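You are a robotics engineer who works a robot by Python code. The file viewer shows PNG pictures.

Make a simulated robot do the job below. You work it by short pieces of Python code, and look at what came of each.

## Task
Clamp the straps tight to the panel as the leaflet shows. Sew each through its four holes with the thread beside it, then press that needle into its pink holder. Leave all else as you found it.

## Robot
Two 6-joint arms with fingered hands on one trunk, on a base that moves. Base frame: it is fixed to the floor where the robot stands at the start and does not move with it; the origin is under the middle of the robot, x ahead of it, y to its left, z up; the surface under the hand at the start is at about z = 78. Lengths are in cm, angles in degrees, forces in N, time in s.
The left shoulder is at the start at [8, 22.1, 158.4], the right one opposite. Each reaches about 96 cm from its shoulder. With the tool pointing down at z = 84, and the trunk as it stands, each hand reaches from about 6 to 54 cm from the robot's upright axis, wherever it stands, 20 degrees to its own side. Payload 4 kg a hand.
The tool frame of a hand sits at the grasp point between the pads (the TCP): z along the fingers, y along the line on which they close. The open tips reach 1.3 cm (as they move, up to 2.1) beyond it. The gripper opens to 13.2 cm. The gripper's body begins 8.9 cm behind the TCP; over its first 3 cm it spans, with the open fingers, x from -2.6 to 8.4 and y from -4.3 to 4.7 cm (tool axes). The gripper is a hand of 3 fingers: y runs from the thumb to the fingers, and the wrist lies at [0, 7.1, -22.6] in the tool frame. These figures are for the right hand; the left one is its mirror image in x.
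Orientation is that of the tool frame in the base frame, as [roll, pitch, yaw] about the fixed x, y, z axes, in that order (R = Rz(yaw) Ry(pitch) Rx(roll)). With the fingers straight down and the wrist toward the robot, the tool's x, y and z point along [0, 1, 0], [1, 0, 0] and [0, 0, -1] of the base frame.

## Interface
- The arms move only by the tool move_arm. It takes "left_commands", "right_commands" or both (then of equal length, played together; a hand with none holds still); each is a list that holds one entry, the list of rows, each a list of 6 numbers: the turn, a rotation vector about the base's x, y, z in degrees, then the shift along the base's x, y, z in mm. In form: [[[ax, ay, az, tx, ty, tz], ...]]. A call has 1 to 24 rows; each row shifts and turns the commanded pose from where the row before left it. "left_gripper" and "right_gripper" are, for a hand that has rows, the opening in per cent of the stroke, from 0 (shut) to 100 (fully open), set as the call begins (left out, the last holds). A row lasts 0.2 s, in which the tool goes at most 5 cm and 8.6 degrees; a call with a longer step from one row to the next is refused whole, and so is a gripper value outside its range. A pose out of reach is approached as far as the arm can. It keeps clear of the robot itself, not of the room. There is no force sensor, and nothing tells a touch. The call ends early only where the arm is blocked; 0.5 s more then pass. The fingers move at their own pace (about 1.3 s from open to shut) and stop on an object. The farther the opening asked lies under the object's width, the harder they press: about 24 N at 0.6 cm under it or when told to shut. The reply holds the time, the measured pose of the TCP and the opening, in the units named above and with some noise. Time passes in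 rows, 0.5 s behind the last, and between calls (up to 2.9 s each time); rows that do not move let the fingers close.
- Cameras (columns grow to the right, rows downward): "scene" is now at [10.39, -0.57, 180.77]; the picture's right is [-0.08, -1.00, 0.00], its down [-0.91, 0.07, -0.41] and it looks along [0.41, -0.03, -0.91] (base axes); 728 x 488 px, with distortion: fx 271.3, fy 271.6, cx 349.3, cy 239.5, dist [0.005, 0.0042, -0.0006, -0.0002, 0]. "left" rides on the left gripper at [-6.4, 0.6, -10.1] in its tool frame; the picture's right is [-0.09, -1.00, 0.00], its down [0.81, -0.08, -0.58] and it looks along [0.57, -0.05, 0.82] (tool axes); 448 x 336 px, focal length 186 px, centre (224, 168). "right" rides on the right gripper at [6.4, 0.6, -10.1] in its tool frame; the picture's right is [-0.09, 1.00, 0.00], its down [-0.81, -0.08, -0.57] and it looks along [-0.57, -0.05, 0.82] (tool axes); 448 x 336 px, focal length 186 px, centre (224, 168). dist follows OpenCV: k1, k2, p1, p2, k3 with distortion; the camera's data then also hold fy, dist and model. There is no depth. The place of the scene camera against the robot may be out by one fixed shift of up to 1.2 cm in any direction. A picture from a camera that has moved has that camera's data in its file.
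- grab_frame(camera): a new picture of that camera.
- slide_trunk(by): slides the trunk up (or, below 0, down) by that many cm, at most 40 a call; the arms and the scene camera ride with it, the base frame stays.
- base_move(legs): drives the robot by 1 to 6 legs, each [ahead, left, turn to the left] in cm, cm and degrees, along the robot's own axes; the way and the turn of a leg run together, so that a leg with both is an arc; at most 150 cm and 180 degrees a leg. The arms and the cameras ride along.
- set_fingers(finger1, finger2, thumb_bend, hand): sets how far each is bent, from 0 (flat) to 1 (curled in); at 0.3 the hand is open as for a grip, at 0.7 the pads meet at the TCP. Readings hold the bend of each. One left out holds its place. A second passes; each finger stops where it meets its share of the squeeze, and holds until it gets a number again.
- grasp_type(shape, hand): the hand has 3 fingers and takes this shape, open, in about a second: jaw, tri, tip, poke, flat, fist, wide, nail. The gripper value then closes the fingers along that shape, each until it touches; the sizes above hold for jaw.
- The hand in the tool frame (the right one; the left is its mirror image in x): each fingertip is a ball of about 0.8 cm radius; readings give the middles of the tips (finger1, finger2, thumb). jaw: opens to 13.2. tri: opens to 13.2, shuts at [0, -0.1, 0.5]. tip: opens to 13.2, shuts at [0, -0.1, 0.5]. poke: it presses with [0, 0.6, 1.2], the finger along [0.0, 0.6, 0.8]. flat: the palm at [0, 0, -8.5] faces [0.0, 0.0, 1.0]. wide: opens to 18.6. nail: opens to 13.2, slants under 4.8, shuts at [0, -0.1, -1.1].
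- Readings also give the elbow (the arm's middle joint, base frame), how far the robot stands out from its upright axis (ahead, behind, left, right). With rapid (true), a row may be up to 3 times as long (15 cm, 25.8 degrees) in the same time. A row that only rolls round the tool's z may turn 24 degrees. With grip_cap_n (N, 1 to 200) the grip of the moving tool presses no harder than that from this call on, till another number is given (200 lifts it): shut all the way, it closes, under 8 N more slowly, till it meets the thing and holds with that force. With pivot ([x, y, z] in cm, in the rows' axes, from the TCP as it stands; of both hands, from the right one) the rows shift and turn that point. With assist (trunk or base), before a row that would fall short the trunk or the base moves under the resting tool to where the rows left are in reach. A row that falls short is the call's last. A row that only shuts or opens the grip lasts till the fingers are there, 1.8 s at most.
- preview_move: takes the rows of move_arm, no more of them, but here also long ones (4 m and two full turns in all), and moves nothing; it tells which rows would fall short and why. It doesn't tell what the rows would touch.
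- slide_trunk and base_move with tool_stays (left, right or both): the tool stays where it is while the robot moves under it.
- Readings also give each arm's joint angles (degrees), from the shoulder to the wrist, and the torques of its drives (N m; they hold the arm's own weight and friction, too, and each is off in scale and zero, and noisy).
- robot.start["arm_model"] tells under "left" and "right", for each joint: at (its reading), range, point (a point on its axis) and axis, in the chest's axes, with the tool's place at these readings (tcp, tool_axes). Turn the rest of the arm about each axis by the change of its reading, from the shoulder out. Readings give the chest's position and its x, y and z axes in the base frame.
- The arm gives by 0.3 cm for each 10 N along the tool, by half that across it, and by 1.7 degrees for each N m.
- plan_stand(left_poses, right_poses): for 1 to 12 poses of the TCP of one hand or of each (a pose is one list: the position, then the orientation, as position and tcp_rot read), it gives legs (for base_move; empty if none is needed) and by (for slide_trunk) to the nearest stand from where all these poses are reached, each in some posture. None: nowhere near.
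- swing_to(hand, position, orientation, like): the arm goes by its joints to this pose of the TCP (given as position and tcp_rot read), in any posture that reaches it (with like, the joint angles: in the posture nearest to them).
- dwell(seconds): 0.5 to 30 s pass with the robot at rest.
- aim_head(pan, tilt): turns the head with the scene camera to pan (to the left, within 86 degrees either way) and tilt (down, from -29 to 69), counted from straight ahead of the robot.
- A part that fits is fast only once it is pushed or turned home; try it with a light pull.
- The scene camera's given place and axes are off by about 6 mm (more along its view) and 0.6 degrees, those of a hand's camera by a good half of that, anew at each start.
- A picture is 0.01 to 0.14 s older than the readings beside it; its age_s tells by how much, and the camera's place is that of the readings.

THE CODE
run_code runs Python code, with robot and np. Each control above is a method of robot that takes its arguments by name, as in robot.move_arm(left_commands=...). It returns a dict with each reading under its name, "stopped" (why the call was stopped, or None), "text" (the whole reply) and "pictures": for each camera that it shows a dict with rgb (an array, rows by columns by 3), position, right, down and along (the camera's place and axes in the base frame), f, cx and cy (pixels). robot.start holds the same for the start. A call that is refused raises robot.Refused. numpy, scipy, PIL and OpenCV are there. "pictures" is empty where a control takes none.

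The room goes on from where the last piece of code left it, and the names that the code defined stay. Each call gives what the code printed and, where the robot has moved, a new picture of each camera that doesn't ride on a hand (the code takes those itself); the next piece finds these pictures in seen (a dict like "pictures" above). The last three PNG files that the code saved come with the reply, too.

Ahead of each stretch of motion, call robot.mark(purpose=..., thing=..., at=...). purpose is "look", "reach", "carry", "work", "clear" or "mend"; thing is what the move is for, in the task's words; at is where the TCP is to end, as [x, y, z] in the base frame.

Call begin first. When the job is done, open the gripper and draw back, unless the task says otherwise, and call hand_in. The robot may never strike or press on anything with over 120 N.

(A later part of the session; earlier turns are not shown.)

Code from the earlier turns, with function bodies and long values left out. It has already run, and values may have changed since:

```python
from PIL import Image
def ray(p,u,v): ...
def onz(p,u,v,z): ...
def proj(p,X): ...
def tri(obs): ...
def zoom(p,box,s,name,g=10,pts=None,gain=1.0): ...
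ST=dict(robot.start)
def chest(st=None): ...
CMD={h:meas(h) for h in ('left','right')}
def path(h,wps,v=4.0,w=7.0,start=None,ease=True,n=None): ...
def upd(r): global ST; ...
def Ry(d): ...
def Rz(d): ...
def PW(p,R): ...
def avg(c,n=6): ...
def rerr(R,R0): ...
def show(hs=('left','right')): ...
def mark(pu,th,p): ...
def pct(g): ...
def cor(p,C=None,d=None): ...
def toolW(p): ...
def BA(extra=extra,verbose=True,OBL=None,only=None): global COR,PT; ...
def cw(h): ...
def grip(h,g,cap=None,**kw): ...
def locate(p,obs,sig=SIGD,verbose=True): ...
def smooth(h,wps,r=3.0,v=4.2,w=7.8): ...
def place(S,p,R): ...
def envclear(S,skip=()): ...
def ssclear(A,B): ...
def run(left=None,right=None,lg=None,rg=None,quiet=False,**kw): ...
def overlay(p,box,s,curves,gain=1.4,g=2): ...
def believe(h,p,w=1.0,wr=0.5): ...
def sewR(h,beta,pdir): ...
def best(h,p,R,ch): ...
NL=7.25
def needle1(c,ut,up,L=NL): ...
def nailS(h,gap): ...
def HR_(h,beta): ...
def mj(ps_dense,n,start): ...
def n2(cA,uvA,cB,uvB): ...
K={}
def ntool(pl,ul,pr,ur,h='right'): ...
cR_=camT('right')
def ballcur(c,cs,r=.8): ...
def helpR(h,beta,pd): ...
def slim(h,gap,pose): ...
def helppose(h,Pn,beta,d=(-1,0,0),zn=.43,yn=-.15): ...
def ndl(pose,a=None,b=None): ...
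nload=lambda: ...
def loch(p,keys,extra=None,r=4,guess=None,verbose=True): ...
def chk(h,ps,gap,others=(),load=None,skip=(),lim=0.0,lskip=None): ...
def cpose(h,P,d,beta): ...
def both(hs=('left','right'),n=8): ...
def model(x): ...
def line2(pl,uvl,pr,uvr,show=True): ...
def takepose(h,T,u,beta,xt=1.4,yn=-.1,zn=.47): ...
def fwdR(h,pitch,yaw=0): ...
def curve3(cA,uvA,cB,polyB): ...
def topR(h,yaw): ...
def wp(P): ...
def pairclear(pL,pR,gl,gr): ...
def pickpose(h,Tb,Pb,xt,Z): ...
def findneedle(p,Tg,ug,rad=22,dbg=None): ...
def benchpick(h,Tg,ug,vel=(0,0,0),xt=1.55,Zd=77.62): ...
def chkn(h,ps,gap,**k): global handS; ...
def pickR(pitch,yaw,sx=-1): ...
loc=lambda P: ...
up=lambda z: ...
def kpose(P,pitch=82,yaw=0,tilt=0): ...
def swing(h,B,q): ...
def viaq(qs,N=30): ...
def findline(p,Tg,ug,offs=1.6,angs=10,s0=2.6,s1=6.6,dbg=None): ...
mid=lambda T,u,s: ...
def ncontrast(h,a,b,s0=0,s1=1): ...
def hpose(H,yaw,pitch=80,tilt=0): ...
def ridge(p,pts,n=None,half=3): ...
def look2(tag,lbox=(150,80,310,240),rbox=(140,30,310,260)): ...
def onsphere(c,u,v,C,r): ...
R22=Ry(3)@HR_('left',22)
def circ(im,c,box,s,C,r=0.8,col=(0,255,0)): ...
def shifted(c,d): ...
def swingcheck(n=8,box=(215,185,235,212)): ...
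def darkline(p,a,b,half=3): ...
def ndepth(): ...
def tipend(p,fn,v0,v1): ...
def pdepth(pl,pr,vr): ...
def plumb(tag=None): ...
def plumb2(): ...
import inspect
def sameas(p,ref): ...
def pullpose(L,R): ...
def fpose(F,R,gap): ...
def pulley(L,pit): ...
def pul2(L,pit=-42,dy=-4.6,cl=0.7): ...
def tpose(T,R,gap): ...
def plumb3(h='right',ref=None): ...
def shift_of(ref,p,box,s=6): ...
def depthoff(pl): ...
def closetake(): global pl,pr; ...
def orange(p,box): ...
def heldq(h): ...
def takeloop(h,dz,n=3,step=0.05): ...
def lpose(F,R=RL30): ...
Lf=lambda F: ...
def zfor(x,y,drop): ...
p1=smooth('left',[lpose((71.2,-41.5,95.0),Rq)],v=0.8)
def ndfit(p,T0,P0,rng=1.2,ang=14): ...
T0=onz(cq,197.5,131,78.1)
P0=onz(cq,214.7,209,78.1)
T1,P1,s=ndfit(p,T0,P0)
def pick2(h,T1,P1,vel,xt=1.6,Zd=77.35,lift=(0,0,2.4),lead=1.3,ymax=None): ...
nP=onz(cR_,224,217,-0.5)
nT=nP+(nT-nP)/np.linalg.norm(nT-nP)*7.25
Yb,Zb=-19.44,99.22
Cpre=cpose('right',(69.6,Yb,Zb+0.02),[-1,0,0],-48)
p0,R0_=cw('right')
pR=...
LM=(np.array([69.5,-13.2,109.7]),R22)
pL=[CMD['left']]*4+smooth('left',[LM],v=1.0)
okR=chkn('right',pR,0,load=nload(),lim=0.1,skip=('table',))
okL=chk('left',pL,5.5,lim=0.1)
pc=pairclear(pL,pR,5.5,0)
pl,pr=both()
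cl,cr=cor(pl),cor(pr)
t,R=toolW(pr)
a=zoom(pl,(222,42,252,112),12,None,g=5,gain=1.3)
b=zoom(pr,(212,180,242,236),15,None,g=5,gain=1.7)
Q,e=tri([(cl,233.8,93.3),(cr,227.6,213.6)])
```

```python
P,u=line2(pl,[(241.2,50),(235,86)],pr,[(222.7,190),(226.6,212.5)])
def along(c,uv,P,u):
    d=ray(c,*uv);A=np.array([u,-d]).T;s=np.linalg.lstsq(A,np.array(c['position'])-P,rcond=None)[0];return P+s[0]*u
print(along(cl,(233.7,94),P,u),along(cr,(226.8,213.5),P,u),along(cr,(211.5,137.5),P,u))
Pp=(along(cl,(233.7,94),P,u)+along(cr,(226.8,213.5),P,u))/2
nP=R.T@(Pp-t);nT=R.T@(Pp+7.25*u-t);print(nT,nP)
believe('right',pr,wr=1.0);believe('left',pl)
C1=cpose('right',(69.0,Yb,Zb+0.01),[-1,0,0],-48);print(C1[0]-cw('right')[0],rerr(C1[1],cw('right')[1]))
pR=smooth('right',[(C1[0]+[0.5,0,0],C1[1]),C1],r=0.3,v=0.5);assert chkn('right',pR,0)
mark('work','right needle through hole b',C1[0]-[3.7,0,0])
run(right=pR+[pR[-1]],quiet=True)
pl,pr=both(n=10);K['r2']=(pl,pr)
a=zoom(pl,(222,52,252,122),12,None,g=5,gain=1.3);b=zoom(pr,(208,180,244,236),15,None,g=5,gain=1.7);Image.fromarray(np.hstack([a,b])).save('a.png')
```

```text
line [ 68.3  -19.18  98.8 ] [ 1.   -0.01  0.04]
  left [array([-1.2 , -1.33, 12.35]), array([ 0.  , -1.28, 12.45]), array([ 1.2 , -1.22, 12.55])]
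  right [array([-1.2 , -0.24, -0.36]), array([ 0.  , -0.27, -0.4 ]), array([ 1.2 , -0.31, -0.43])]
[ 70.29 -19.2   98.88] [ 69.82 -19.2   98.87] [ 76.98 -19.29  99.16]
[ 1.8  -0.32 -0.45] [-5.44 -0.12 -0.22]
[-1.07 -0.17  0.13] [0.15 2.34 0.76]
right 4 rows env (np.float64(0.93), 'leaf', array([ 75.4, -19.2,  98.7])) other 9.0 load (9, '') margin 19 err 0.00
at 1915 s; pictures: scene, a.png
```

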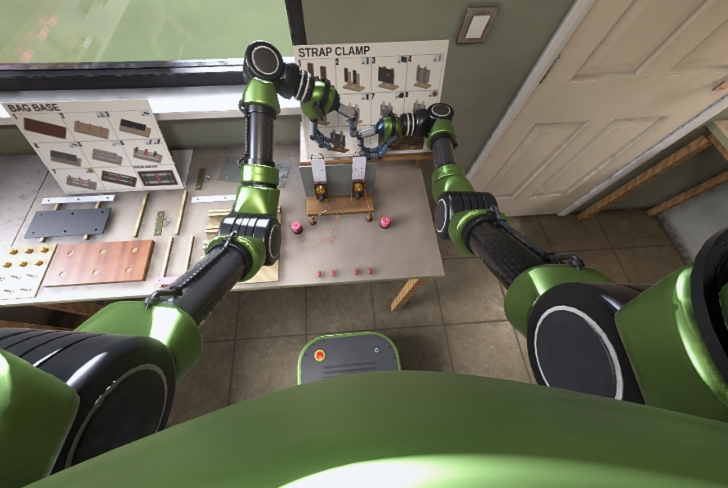

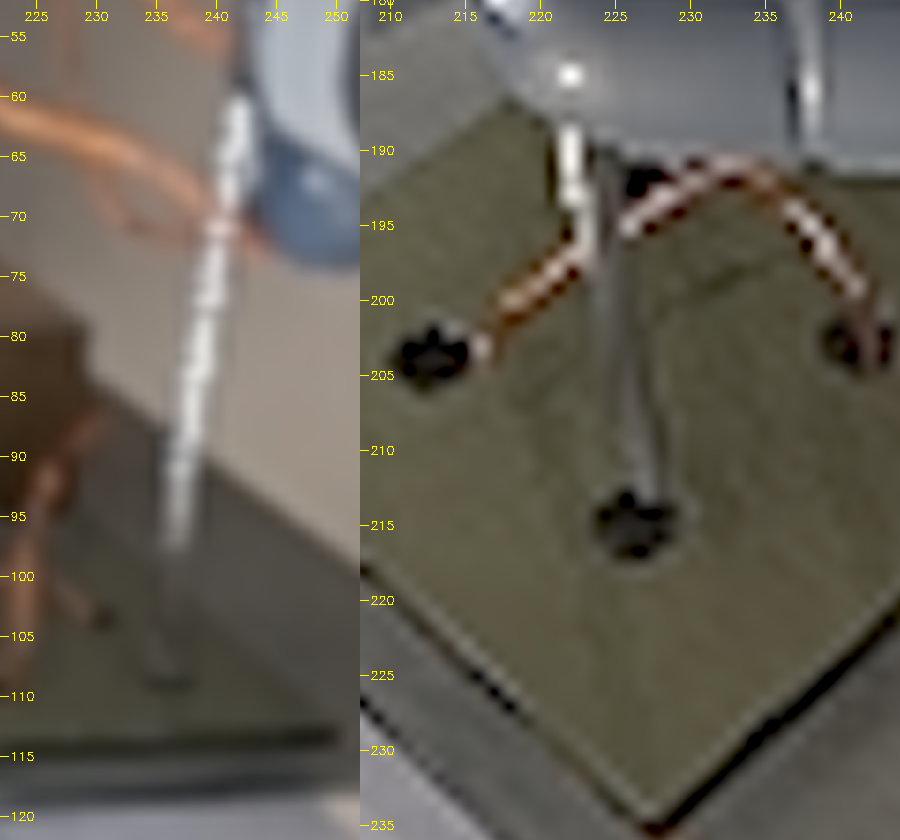

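```python
p,R=cw('right')
run(right=[PW(p+[0.03,-0.06,0.15],R)]*2,quiet=True)
pl,pr=both(n=6);a=zoom(pl,(222,72,252,122),12,None,g=5,gain=1.6);b=zoom(pr,(208,185,244,225),15,None,g=5,gain=1.7)
p,R=cw('right');run(right=path('right',[PW(p+[-1.0,0,0],R)],v=0.3),quiet=True)
pl,pr=both(n=6);c_=zoom(pl,(222,72,252,122),12,None,g=5,gain=1.6);d_=zoom(pr,(208,185,244,225),15,None,g=5,gain=1.7);Image.fromarray(np.hstack([a,b,c_,d_])).save('a.png');print(ST['right_fingertips'])
```

```text
[[1.18, 0.34, -1.1], [-1.17, 0.24, -1.1], [0.0, -0.66, -1.31]]
at 1920 s; pictures: scene, a.png
```

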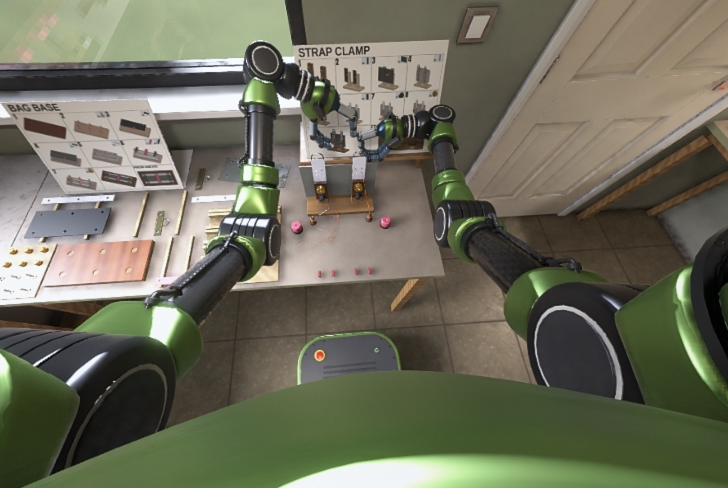

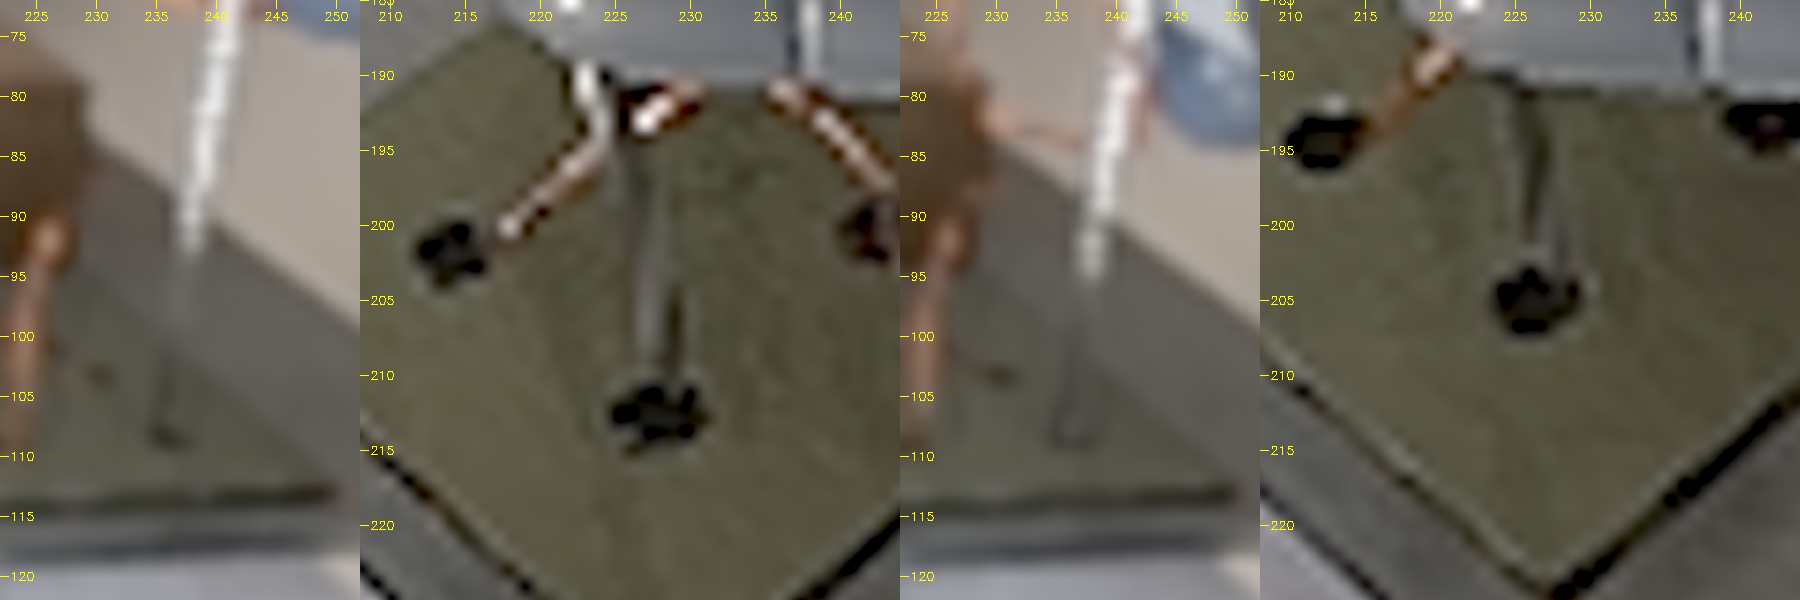

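```python
RHy=Rz(12)@HR_('left',22)
def helper(h,Pn,R,s=-0.6,zn=.43): return np.array(Pn,float)-R@[s,0,zn],R
Hb=helper('left',(66.45,-19.40,99.22),RHy)
print([(Hb[0]+RHy@t).round(2) for t in ([-1.2,.7,.48],[0,-.7,.4])],envclear(slim('left',0,Hb)),envclear(slim('left',1.6,Hb)))
pL=smooth('left',[((65.4,-14.0,109.3),HR_('left',22)),((64.7,-18.0,103),RHy),(Hb[0]-[0.25,0,0],RHy)],r=3,v=2.4)
p,R=cw('right');E=np.array([70.9,p[1]+0.03,p[2]]);print(p,envclear(place(nailS('right',0),E,R)))
pR=path('right',[PW(E,R)],n=len(pL))
assert chk('left',pL,1.8,lim=0.05) and chk('left',pL[:3],5);print(ssclear(slim('left',1.8,Hb),place(nailS('right',2),E,R)))
run(left=pL,right=pR,lg=pct(1.6),quiet=True)
pl,pr=both();K['r3']=(pl,pr);show(['left','right'])
zoom(pl,(170,70,270,190),8,'a.png',10,gain=1.4);zoom(pr,(180,100,290,240),6,'b.png',10,gain=1.6)
```

```text
[array([ 66.91, -18.66,  98.91]), array([ 66.  , -20.15,  99.51])] (np.float64(0.16729052262785582), 'strapR') (np.float64(0.3215084129493746), 'strapR')
[ 73.45 -19.39  98.91] (np.float64(0.12288774489083243), 'stripR')
left 8 rows env (np.float64(0.59), 'strapR', array([ 65.6, -19.4,  99.6])) other 9.0 load (9, '') margin 16 err 0.00
left 3 rows env (np.float64(1.05), 'ring2L', array([ 66.6, -13.9, 109.3])) other 9.0 load (9, '') margin 16 err 0.00
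2.162794140682077
left W [ 65.61 -19.35  99.53] err [ 0.03  0.01 -0.09] rot err [ 0.32 -0.18  0.25] gap 1.58 q [-17.3  23.2  90.2  51.9 -78.2 124.2]
right W [ 70.81 -19.7   98.94] err [-0.09 -0.34  0.03] rot err [ 0.05  0.13 -0.07] gap 0.0 q [  7.1  32.9  59.3  88.2 -96.6  94.2]
at 1926 s; pictures: scene, a.png, b.png
```

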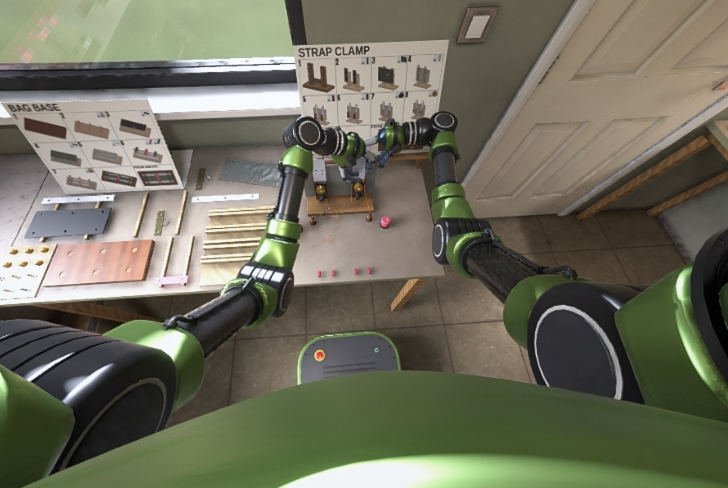

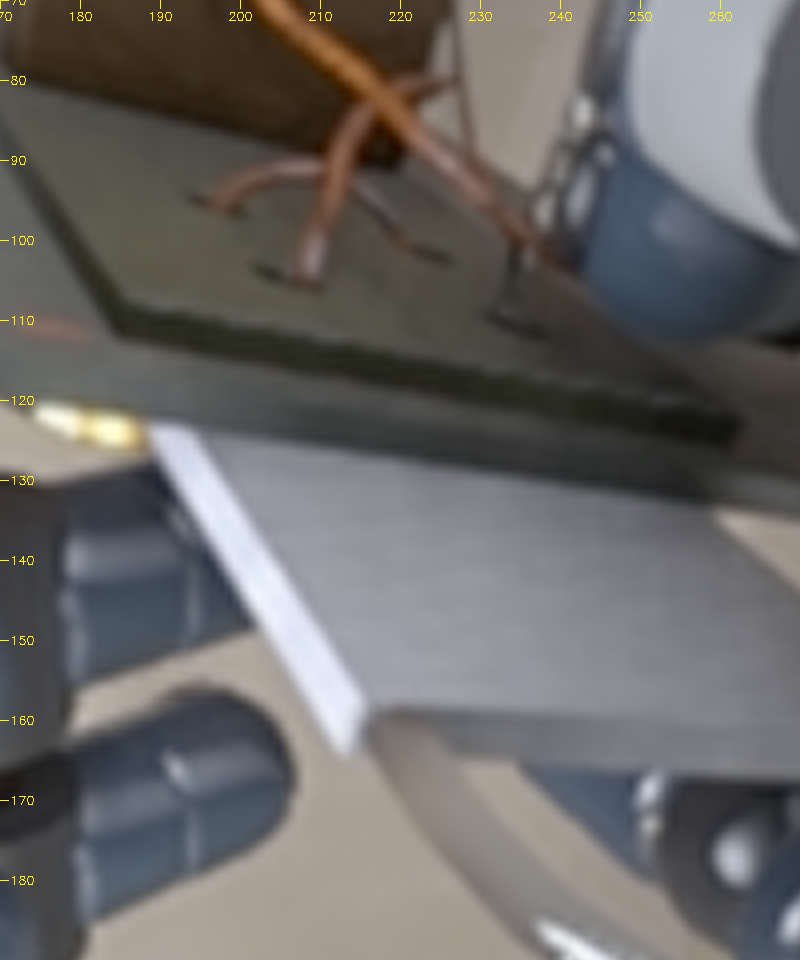

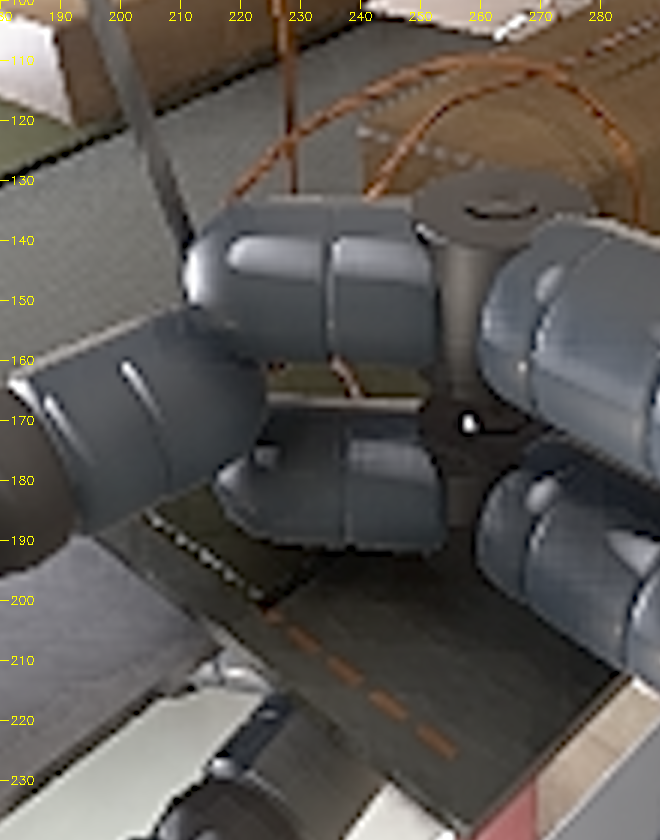

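```python
pl,pr=both(n=12);K['r4']=(pl,pr)
zoom(pl,(190,0,290,125),8,'a.png',10,gain=1.5);zoom(pr,(160,50,280,200),6.5,'b.png',10,gain=1.5);print(ST['right_fingertips'])
```

```text
[[1.18, 0.34, -1.1], [-1.17, 0.24, -1.1], [-0.05, -0.57, -1.27]]
at 1929 s; pictures: a.png, b.png
```

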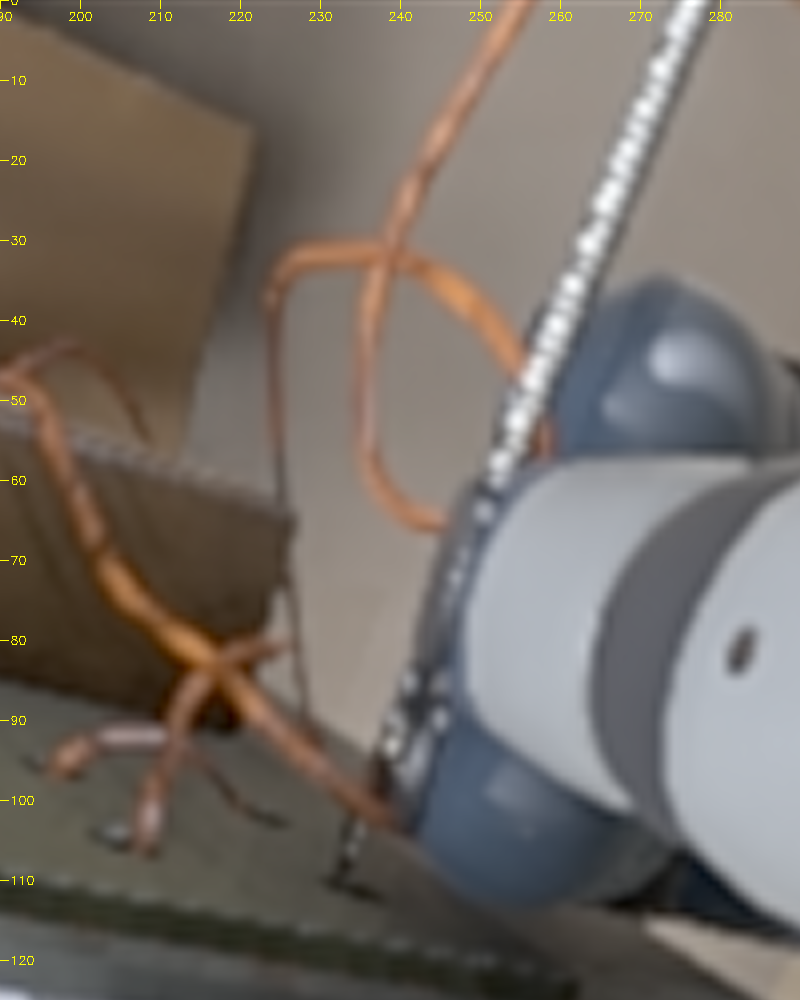

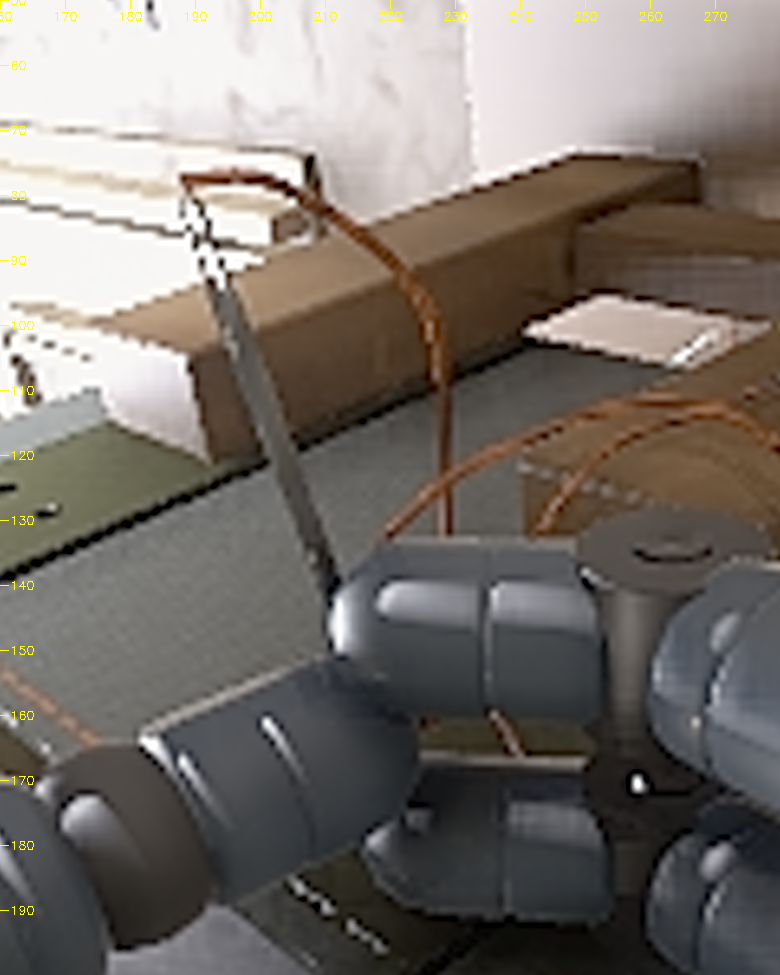

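```python
pl['d']=np.zeros(6);locate(pl,{'bRa':(206,104.7),'bRb':(233.8,110.8),'bRc':(197,96),'bRd':(222.8,102),'RpB_R':(226.5,65),'RpF_R':(220,91)})
pr['d']=np.zeros(6);locate(pr,{'LpB_R':(189.7,104.3),'LpF_R':(192,121),'LpB_L':(173,99.3),'bLd':(167.3,128.5),'RpB_L':(240.3,121.3)})
cl,cr=cor(pl),cor(pr);t,R=toolW(pr);print(t,toolW(pl)[0])
P,u=line2(pl,[(233.3,107),(276.3,0.5)],pr,[(191.5,90),(210.3,141)])
Tl=along(cr,(188,78),P,u);print(Tl,Tl-7.25*u,P+u*(68.73-P[0])/u[0],PT['bRb'])
```

```text
locate [-0.04  0.06  0.01 -0.46  0.05 -0.08] res px [-1.1 -0.1 -0.1 -0.1 -0.5 -0.4 -0.1 -0.4  2.5  0.4  1.5  1.9]
locate [ 0.03  0.01 -0.02 -0.   -0.    0.13] res px [-0.3  0.3  1.3  0.1  0.4  0.3 -0.9 -0.  -0.1 -0.8]
[ 70.85 -19.69  98.92] [ 65.57 -19.34  99.56]
line [ 68.3  -19.52  98.85] [0.99 0.   0.17]
  left [array([-1.2 , -0.05,  1.06]), array([0.  , 0.26, 1.15]), array([1.2 , 0.57, 1.24])]
  right [array([-1.2 , -0.2 ,  0.07]), array([ 0.  , -0.38, -0.1 ]), array([ 1.2 , -0.57, -0.28])]
[ 75.8  -19.48 100.1 ] [ 68.65 -19.51  98.91] [ 68.73 -19.51  98.92] [ 68.73 -19.44  99.24]
at 1929 s; pictures: none, as the robot has not moved
```

```python
mark('mend','right needle: bring its point into hole b',cw('right')[0])
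p,R=cw('right');piv=p+(np.array([68.68,-19.51,98.92])-t);dR=Ry(6)
G=(piv+[0.07,0.06,0.31]+dR@(p-piv),dR@R);print(G[0]-p,envclear(place(nailS('right',0),G[0]+(t-p),G[1])))
run(right=path('right',[PW(*G)],n=3)+[PW(*G)],quiet=True);show(['right'])
pl,pr=both(n=12);K['r5']=(pl,pr)
Image.fromarray(np.hstack([zoom(q,(215,80,255,120),14,None,5,gain=1.8) for q in (K['r4'][0],pl)])).save('a.png');zoom(pr,(160,50,280,200),5,'b.png',10,gain=1.5);zoom(pl,(190,0,290,125),6,'c.png',10,gain=1.5)
```

```text
[0.06 0.06 0.08] (np.float64(0.16894705863286963), 'panelJ')
right W [ 70.88 -19.46  98.94] err [-0.08 -0.16 -0.05] rot err [0.17 0.29 0.09] gap 0.0 q [  6.9  35.2  55.1  88.2 -96.7  98.5]
at 1931 s; pictures: scene, a.png, b.png, c.png
```

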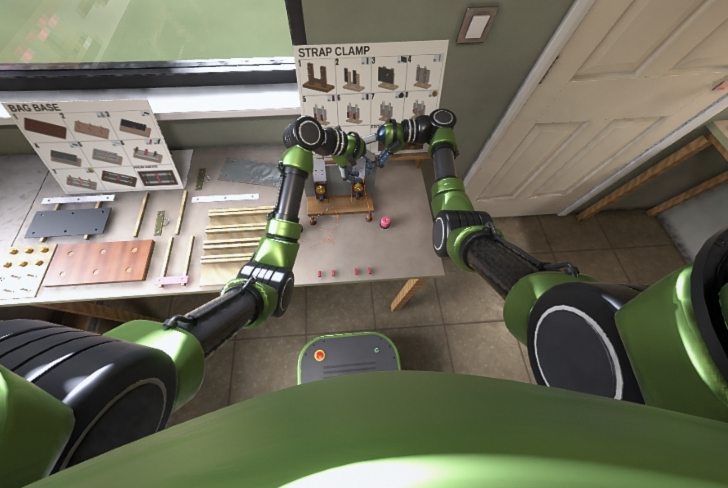

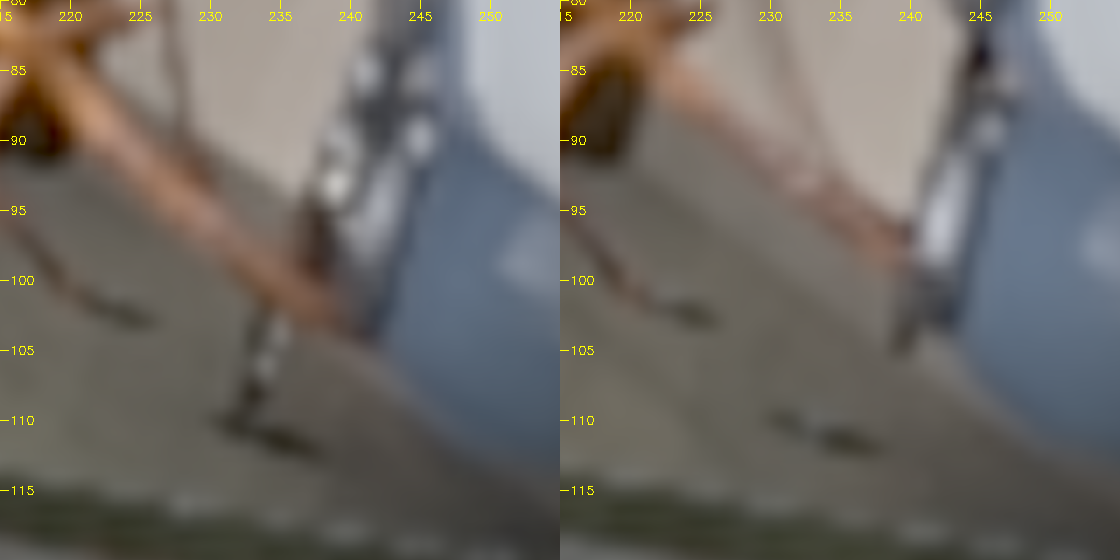

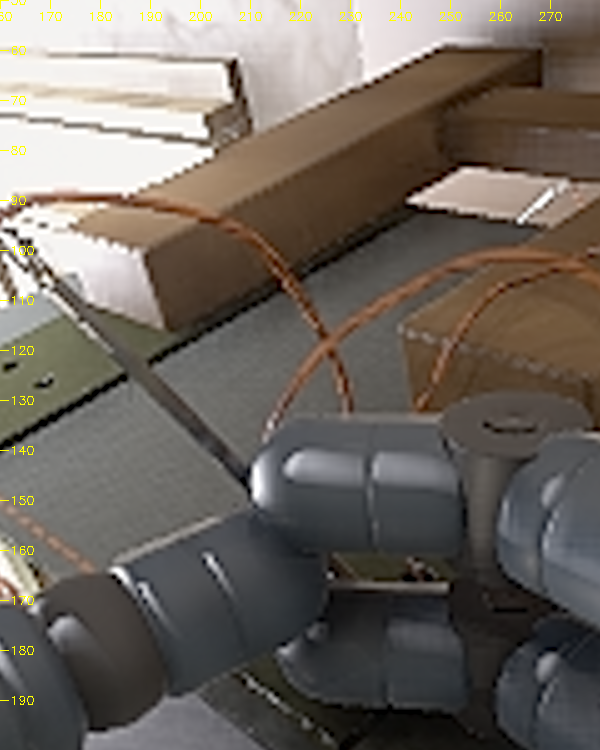

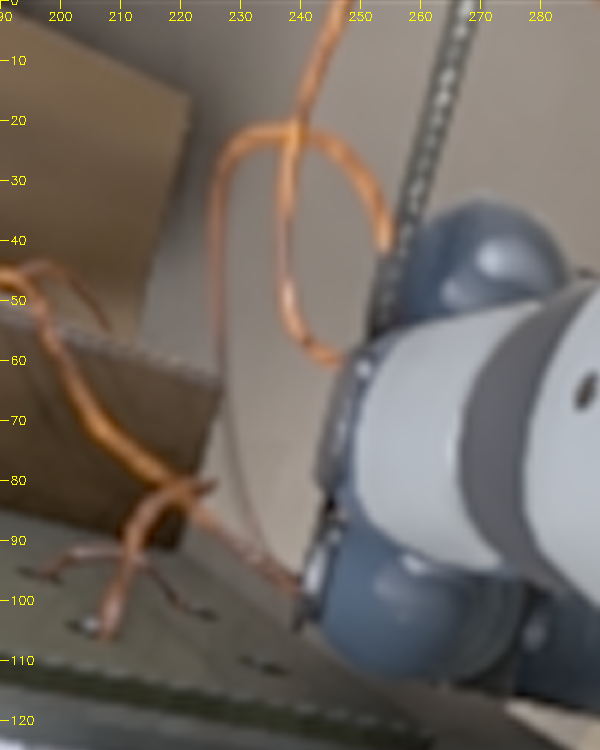

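```python
p,R=cw('right')
Gd=(np.array([51.5,-37.5,78.25]),topR('right',-4))
pR=smooth('right',[(p+[1.6,-1.0,0.9],R),((73,-29,100),sewR('right',-42,[-1,0,0])),((66,-37,88),sewR('right',-15,[-1,0,0])),((58,-38,80.5),Gd[1]),Gd],r=2.5,v=2.0)
pc=pairclear([CMD['left']],pR,1.6,0);print(min(pc));assert chkn('right',pR,0,lim=0.1,skip=('table',)) and min(pc)>1
mark('mend','right needle: set it on the bench to grip it afresh',Gd[0])
run(right=pR)
pr=avg('right',4);ps=avg('scene',6);zoom(pr,(120,40,320,240),4.5,'b.png',10,gain=1.3);zoom(ps,(345,160,440,275),8,'c.png',g=10)
```

```text
2.9
right 23 rows env (np.float64(0.59), 'stripR', array([ 71.3, -19.5,  99.2])) other 9.0 load (9, '') margin 9 err 0.00
t 1936.7
right W [ 51.53 -37.65  78.32] err [ 0.03 -0.15  0.07] rot err [0.24 0.38 0.18] gap 0.0 q [ 15.9   0.8  91.2  39.8 -98.8  82.8]
at 1937 s; pictures: scene, b.png, c.png
```

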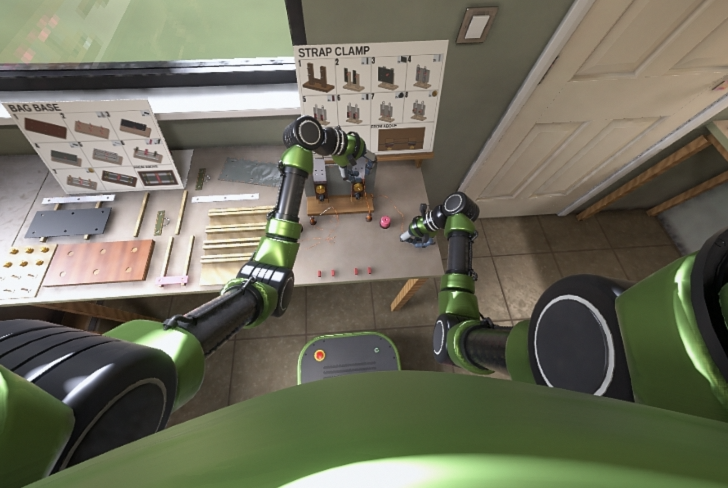

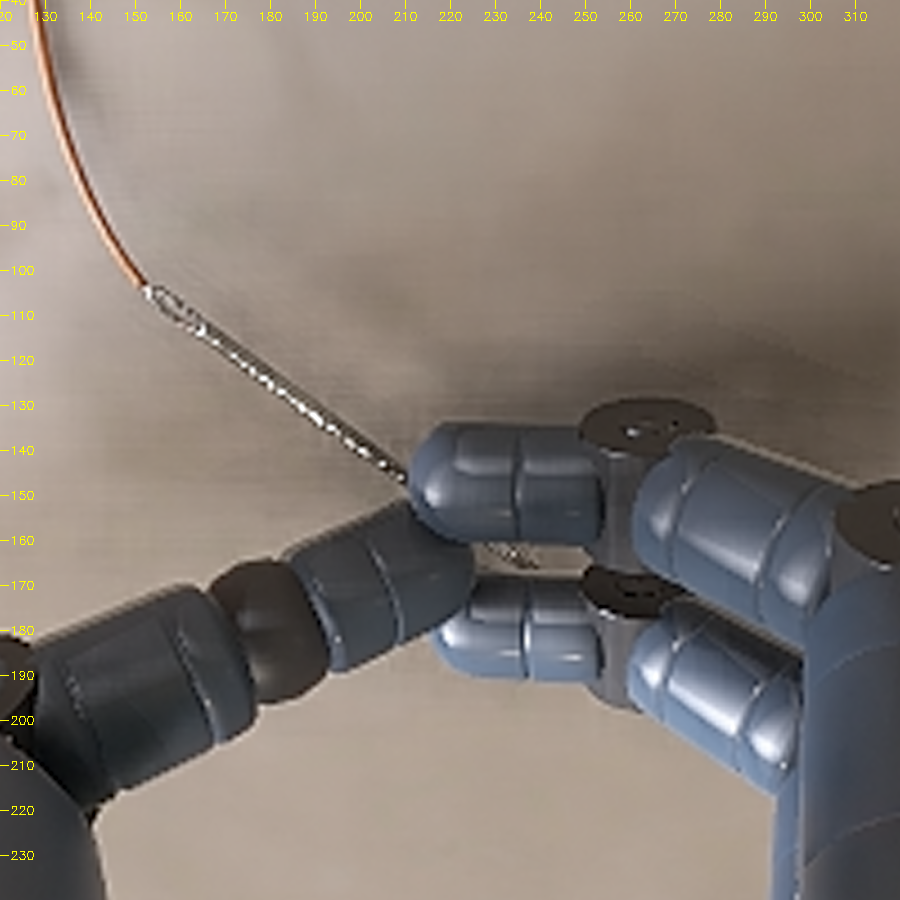

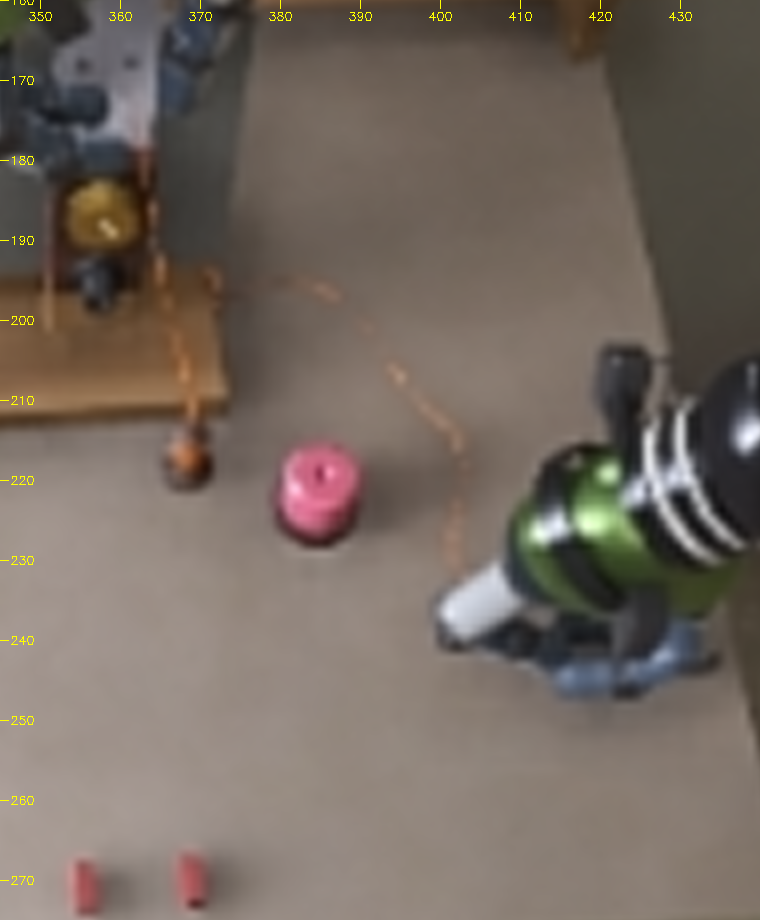

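```python
pr['d']=np.zeros(6);cr=cor(pr);t,R=toolW(pr);T=onz(cr,152.5,104.5,t[2]+0.45);P=onz(cr,239,166,t[2]+0.45);print(T,P,np.linalg.norm(T-P));T[2]=P[2]=78.1
G=pickpose('right',T,P,1.8,78.4);print(best('right',*G,chest()))
p,Rc=cw('right');run(right=[PW(np.r_[p[:2],77.75],Rc)],quiet=True)
pR=[CMD['right']]*2+smooth('right',[(np.r_[p[:2],78.5],Rc),G],r=0.3,v=1.2);assert chkn('right',pR,1.8,skip=('table',))
run(right=pR,rg=pct(1.8),grip_cap_n=15,quiet=True)
p0=avg('right',2);t0=ST['t'];T0,P0,s0=ndfit(p0,T,P);upd(robot.dwell(seconds=0.5));p1=avg('right',2);T1,P1,s1=ndfit(p1,T0,P0,rng=0.6,ang=6);print(T0,T1,P0,P1,s0,s1)
Image.fromarray(np.hstack([overlay(q,(180,105,270,230),6,[(proj(cor(q),np.linspace(a,b,12)),(255,0,0))],gain=1.3,g=10) for q,a,b in ((p0,T0,P0),(p1,T1,P1))])).save('b.png')
```

```text
[ 55.48 -34.54  78.77] [ 50.69 -38.72  78.77] 6.355807993518527
lim -3
right 10 rows env (np.float64(5.59), 'holdR', array([ 51.5, -37.5,  77.8])) other 9.0 load (9, '') margin 0 err 1.79
Traceback (most recent call last):
  File "code688", line 4, in <module>
    pR=[CMD['right']]*2+smooth('right',[(np.r_[p[:2],78.5],Rc),G],r=0.3,v=1.2);assert chkn('right',pR,1.8,skip=('table',))
                                                                                      ~~~~^^^^^^^^^^^^^^^^^^^^^^^^^^^^^^^^
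AssertionError
at 1940 s; pictures: scene
```

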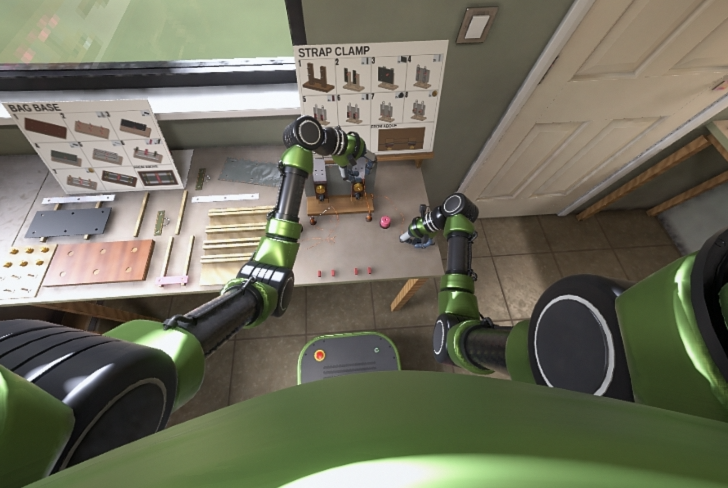

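```python
p,Rc=cw('right');piv=np.r_[T[:2],p[2]];dR=Rz(-28);A=(piv+dR@(p-piv)+[0,0,0.15],dR@Rc)
pR=smooth('right',[A],v=1.0,w=7);assert chkn('right',pR,0,skip=('table',))
run(right=pR,quiet=True)
pr=avg('right',3);pr['d']=np.zeros(6);cr=cor(pr);t,R=toolW(pr);zoom(pr,(120,70,300,220),5,'a.png',10,gain=1.3);print(t)
```

```text
right 5 rows env (np.float64(4.73), 'holdR', array([ 50.6, -35.3,  77.9])) other 9.0 load (9, '') margin 20 err 0.00
[ 50.4  -35.31  77.94]
at 1945 s; pictures: scene, a.png
```

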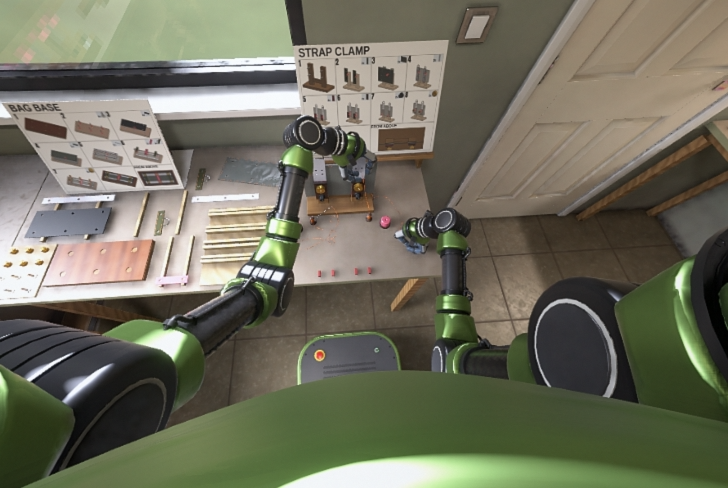

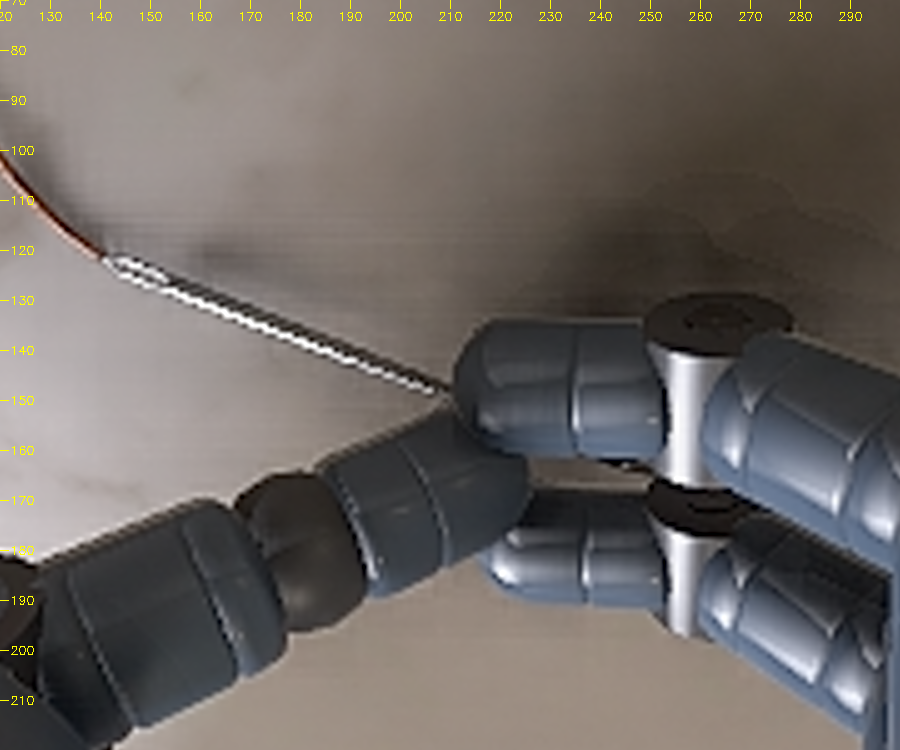

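```python
T=onz(cr,141,121.5,78.25);P=onz(cr,248,164,78.35);print(T,P,np.linalg.norm(T-P),np.degrees(np.arctan2(*(T-P)[[1,0]])));T[2]=P[2]=78.1;P=T+(P-T)/np.linalg.norm(P-T)*NL
G=pickpose('right',T,P,1.8,78.4);print(best('right',*G,chest()),best('right',G[0]-[0,0,1.1],G[1],chest()))
p,Rc=cw('right');believe('right',pr,wr=0)
pR=[CMD['right']]*2+smooth('right',[(np.r_[cw('right')[0][:2],78.6],Rc),G],r=0.3,v=1.2);assert chkn('right',pR,1.8,skip=('table',))
run(right=pR,rg=pct(1.8),grip_cap_n=15,quiet=True)
p0=avg('right',2);T0,P0,s0=ndfit(p0,T,P);upd(robot.dwell(seconds=0.5));p1=avg('right',2);T1,P1,s1=ndfit(p1,T0,P0,rng=0.6,ang=6);print(T0,T1,P0,P1,s0,s1)
Image.fromarray(np.hstack([overlay(q,(180,105,270,230),6,[(proj(cor(q),np.linspace(a,b,12)),(255,0,0))],gain=1.3,g=10) for q,a,b in ((p0,T0,P0),(p1,T1,P1))])).save('b.png')
```

```text
[ 55.1  -33.04  78.25] [ 48.91 -36.42  78.35] 7.059438882122088 28.63665519604556
[8, 9, 81, 34, -112, 61] m2 | [8, 9, 81, -146, 112, -119] m2 [8, 10, 78, 34, -111, 60] m4 | [8, 10, 78, -146, 111, -120] m4
right 12 rows env (np.float64(4.02), 'holdR', array([ 50.4, -35.3,  77.9])) other 9.0 load (9, '') margin 3 err 0.01
[ 55.04 -32.92  78.1 ] [ 55.07 -32.98  78.1 ] [ 48.85 -36.7   78.1 ] [ 48.77 -36.57  78.1 ] 19.864353 17.625185
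at 1952 s; pictures: scene, b.png
```

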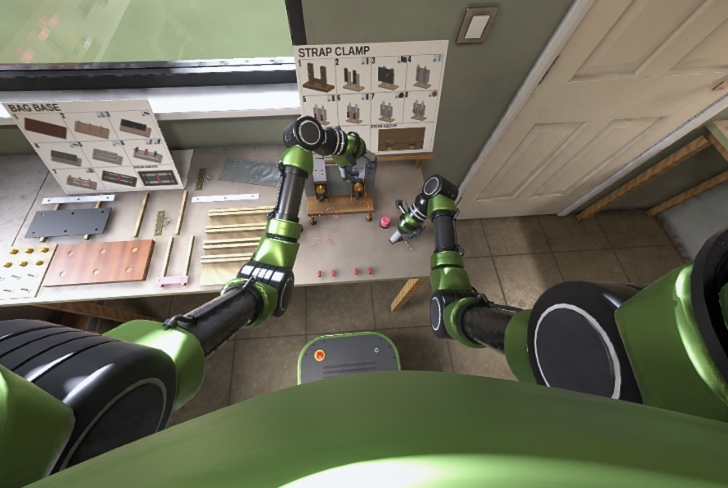

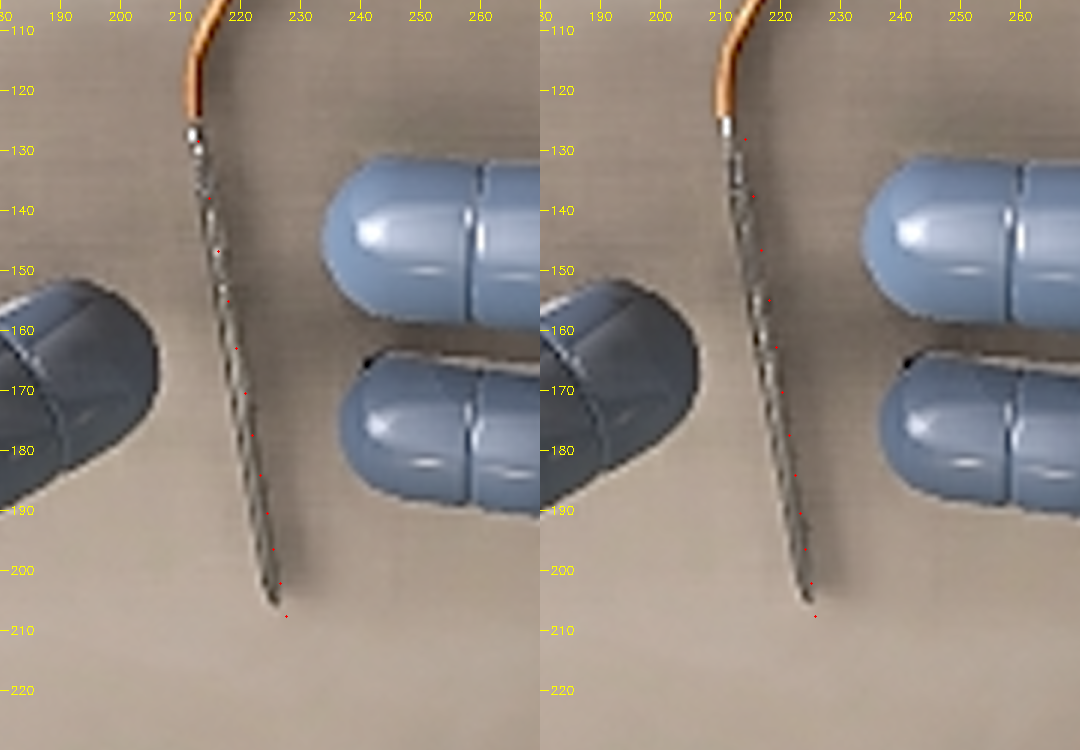

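```python
c1=cor(p1);T=onz(c1,211,124.5,78.1);P=onz(c1,224.7,205.5,78.1);t,R=toolW(p1);print(R.T@(T-t),R.T@(P-t))
p2=avg('right',2);sh=shift_of(p1,p2,(205,108,222,135))[0];print(sh)
d=R@[0,sh[0]*0.068,0];T=T+d*1.3;P=P+d*1.3
CMD['right']=PW(np.r_[t[:2],cw('right')[0][2]],cw('right')[1]);Rc=cw('right')[1]
M=T+(P-T)/np.linalg.norm(P-T)*1.9;G=np.r_[(M-Rc@[0,-.15,0])[:2],77.35]
mark('reach','right needle',G)
run(right=[PW(np.r_[G[:2],78.15],Rc),PW(G,Rc)],quiet=True,force=True)
p0=avg('right',1);grip('right',0,cap=5,force=True);p1=avg('right',2)
run(right=path('right',[PW(G+[0.3,-0.2,2.4],Rz(-6)@Rc)],v=0.8),quiet=True,force=True);pr=avg('right',10);print(ST['right_fingertips'])
Image.fromarray(np.hstack([zoom(p,(190,110,260,225),6.5,None,10,gain=1.3) for p in (p0,p1,pr)])).save('b.png')
```

```text
[ 2.01 -0.44  0.27] [-5.23 -0.25  0.28]
[-3.9  -0.98]
t 1956.4 gap 0.39 [[1.22, 0.79, -1.09], [-1.22, 0.79, -1.1], [-0.05, -1.03, -1.41]] [0.74, 0.74, 0.56]
[[1.19, 0.34, -1.12], [-1.13, 0.24, -1.12], [-0.04, -0.68, -1.27]]
at 1958 s; pictures: scene, b.png
```

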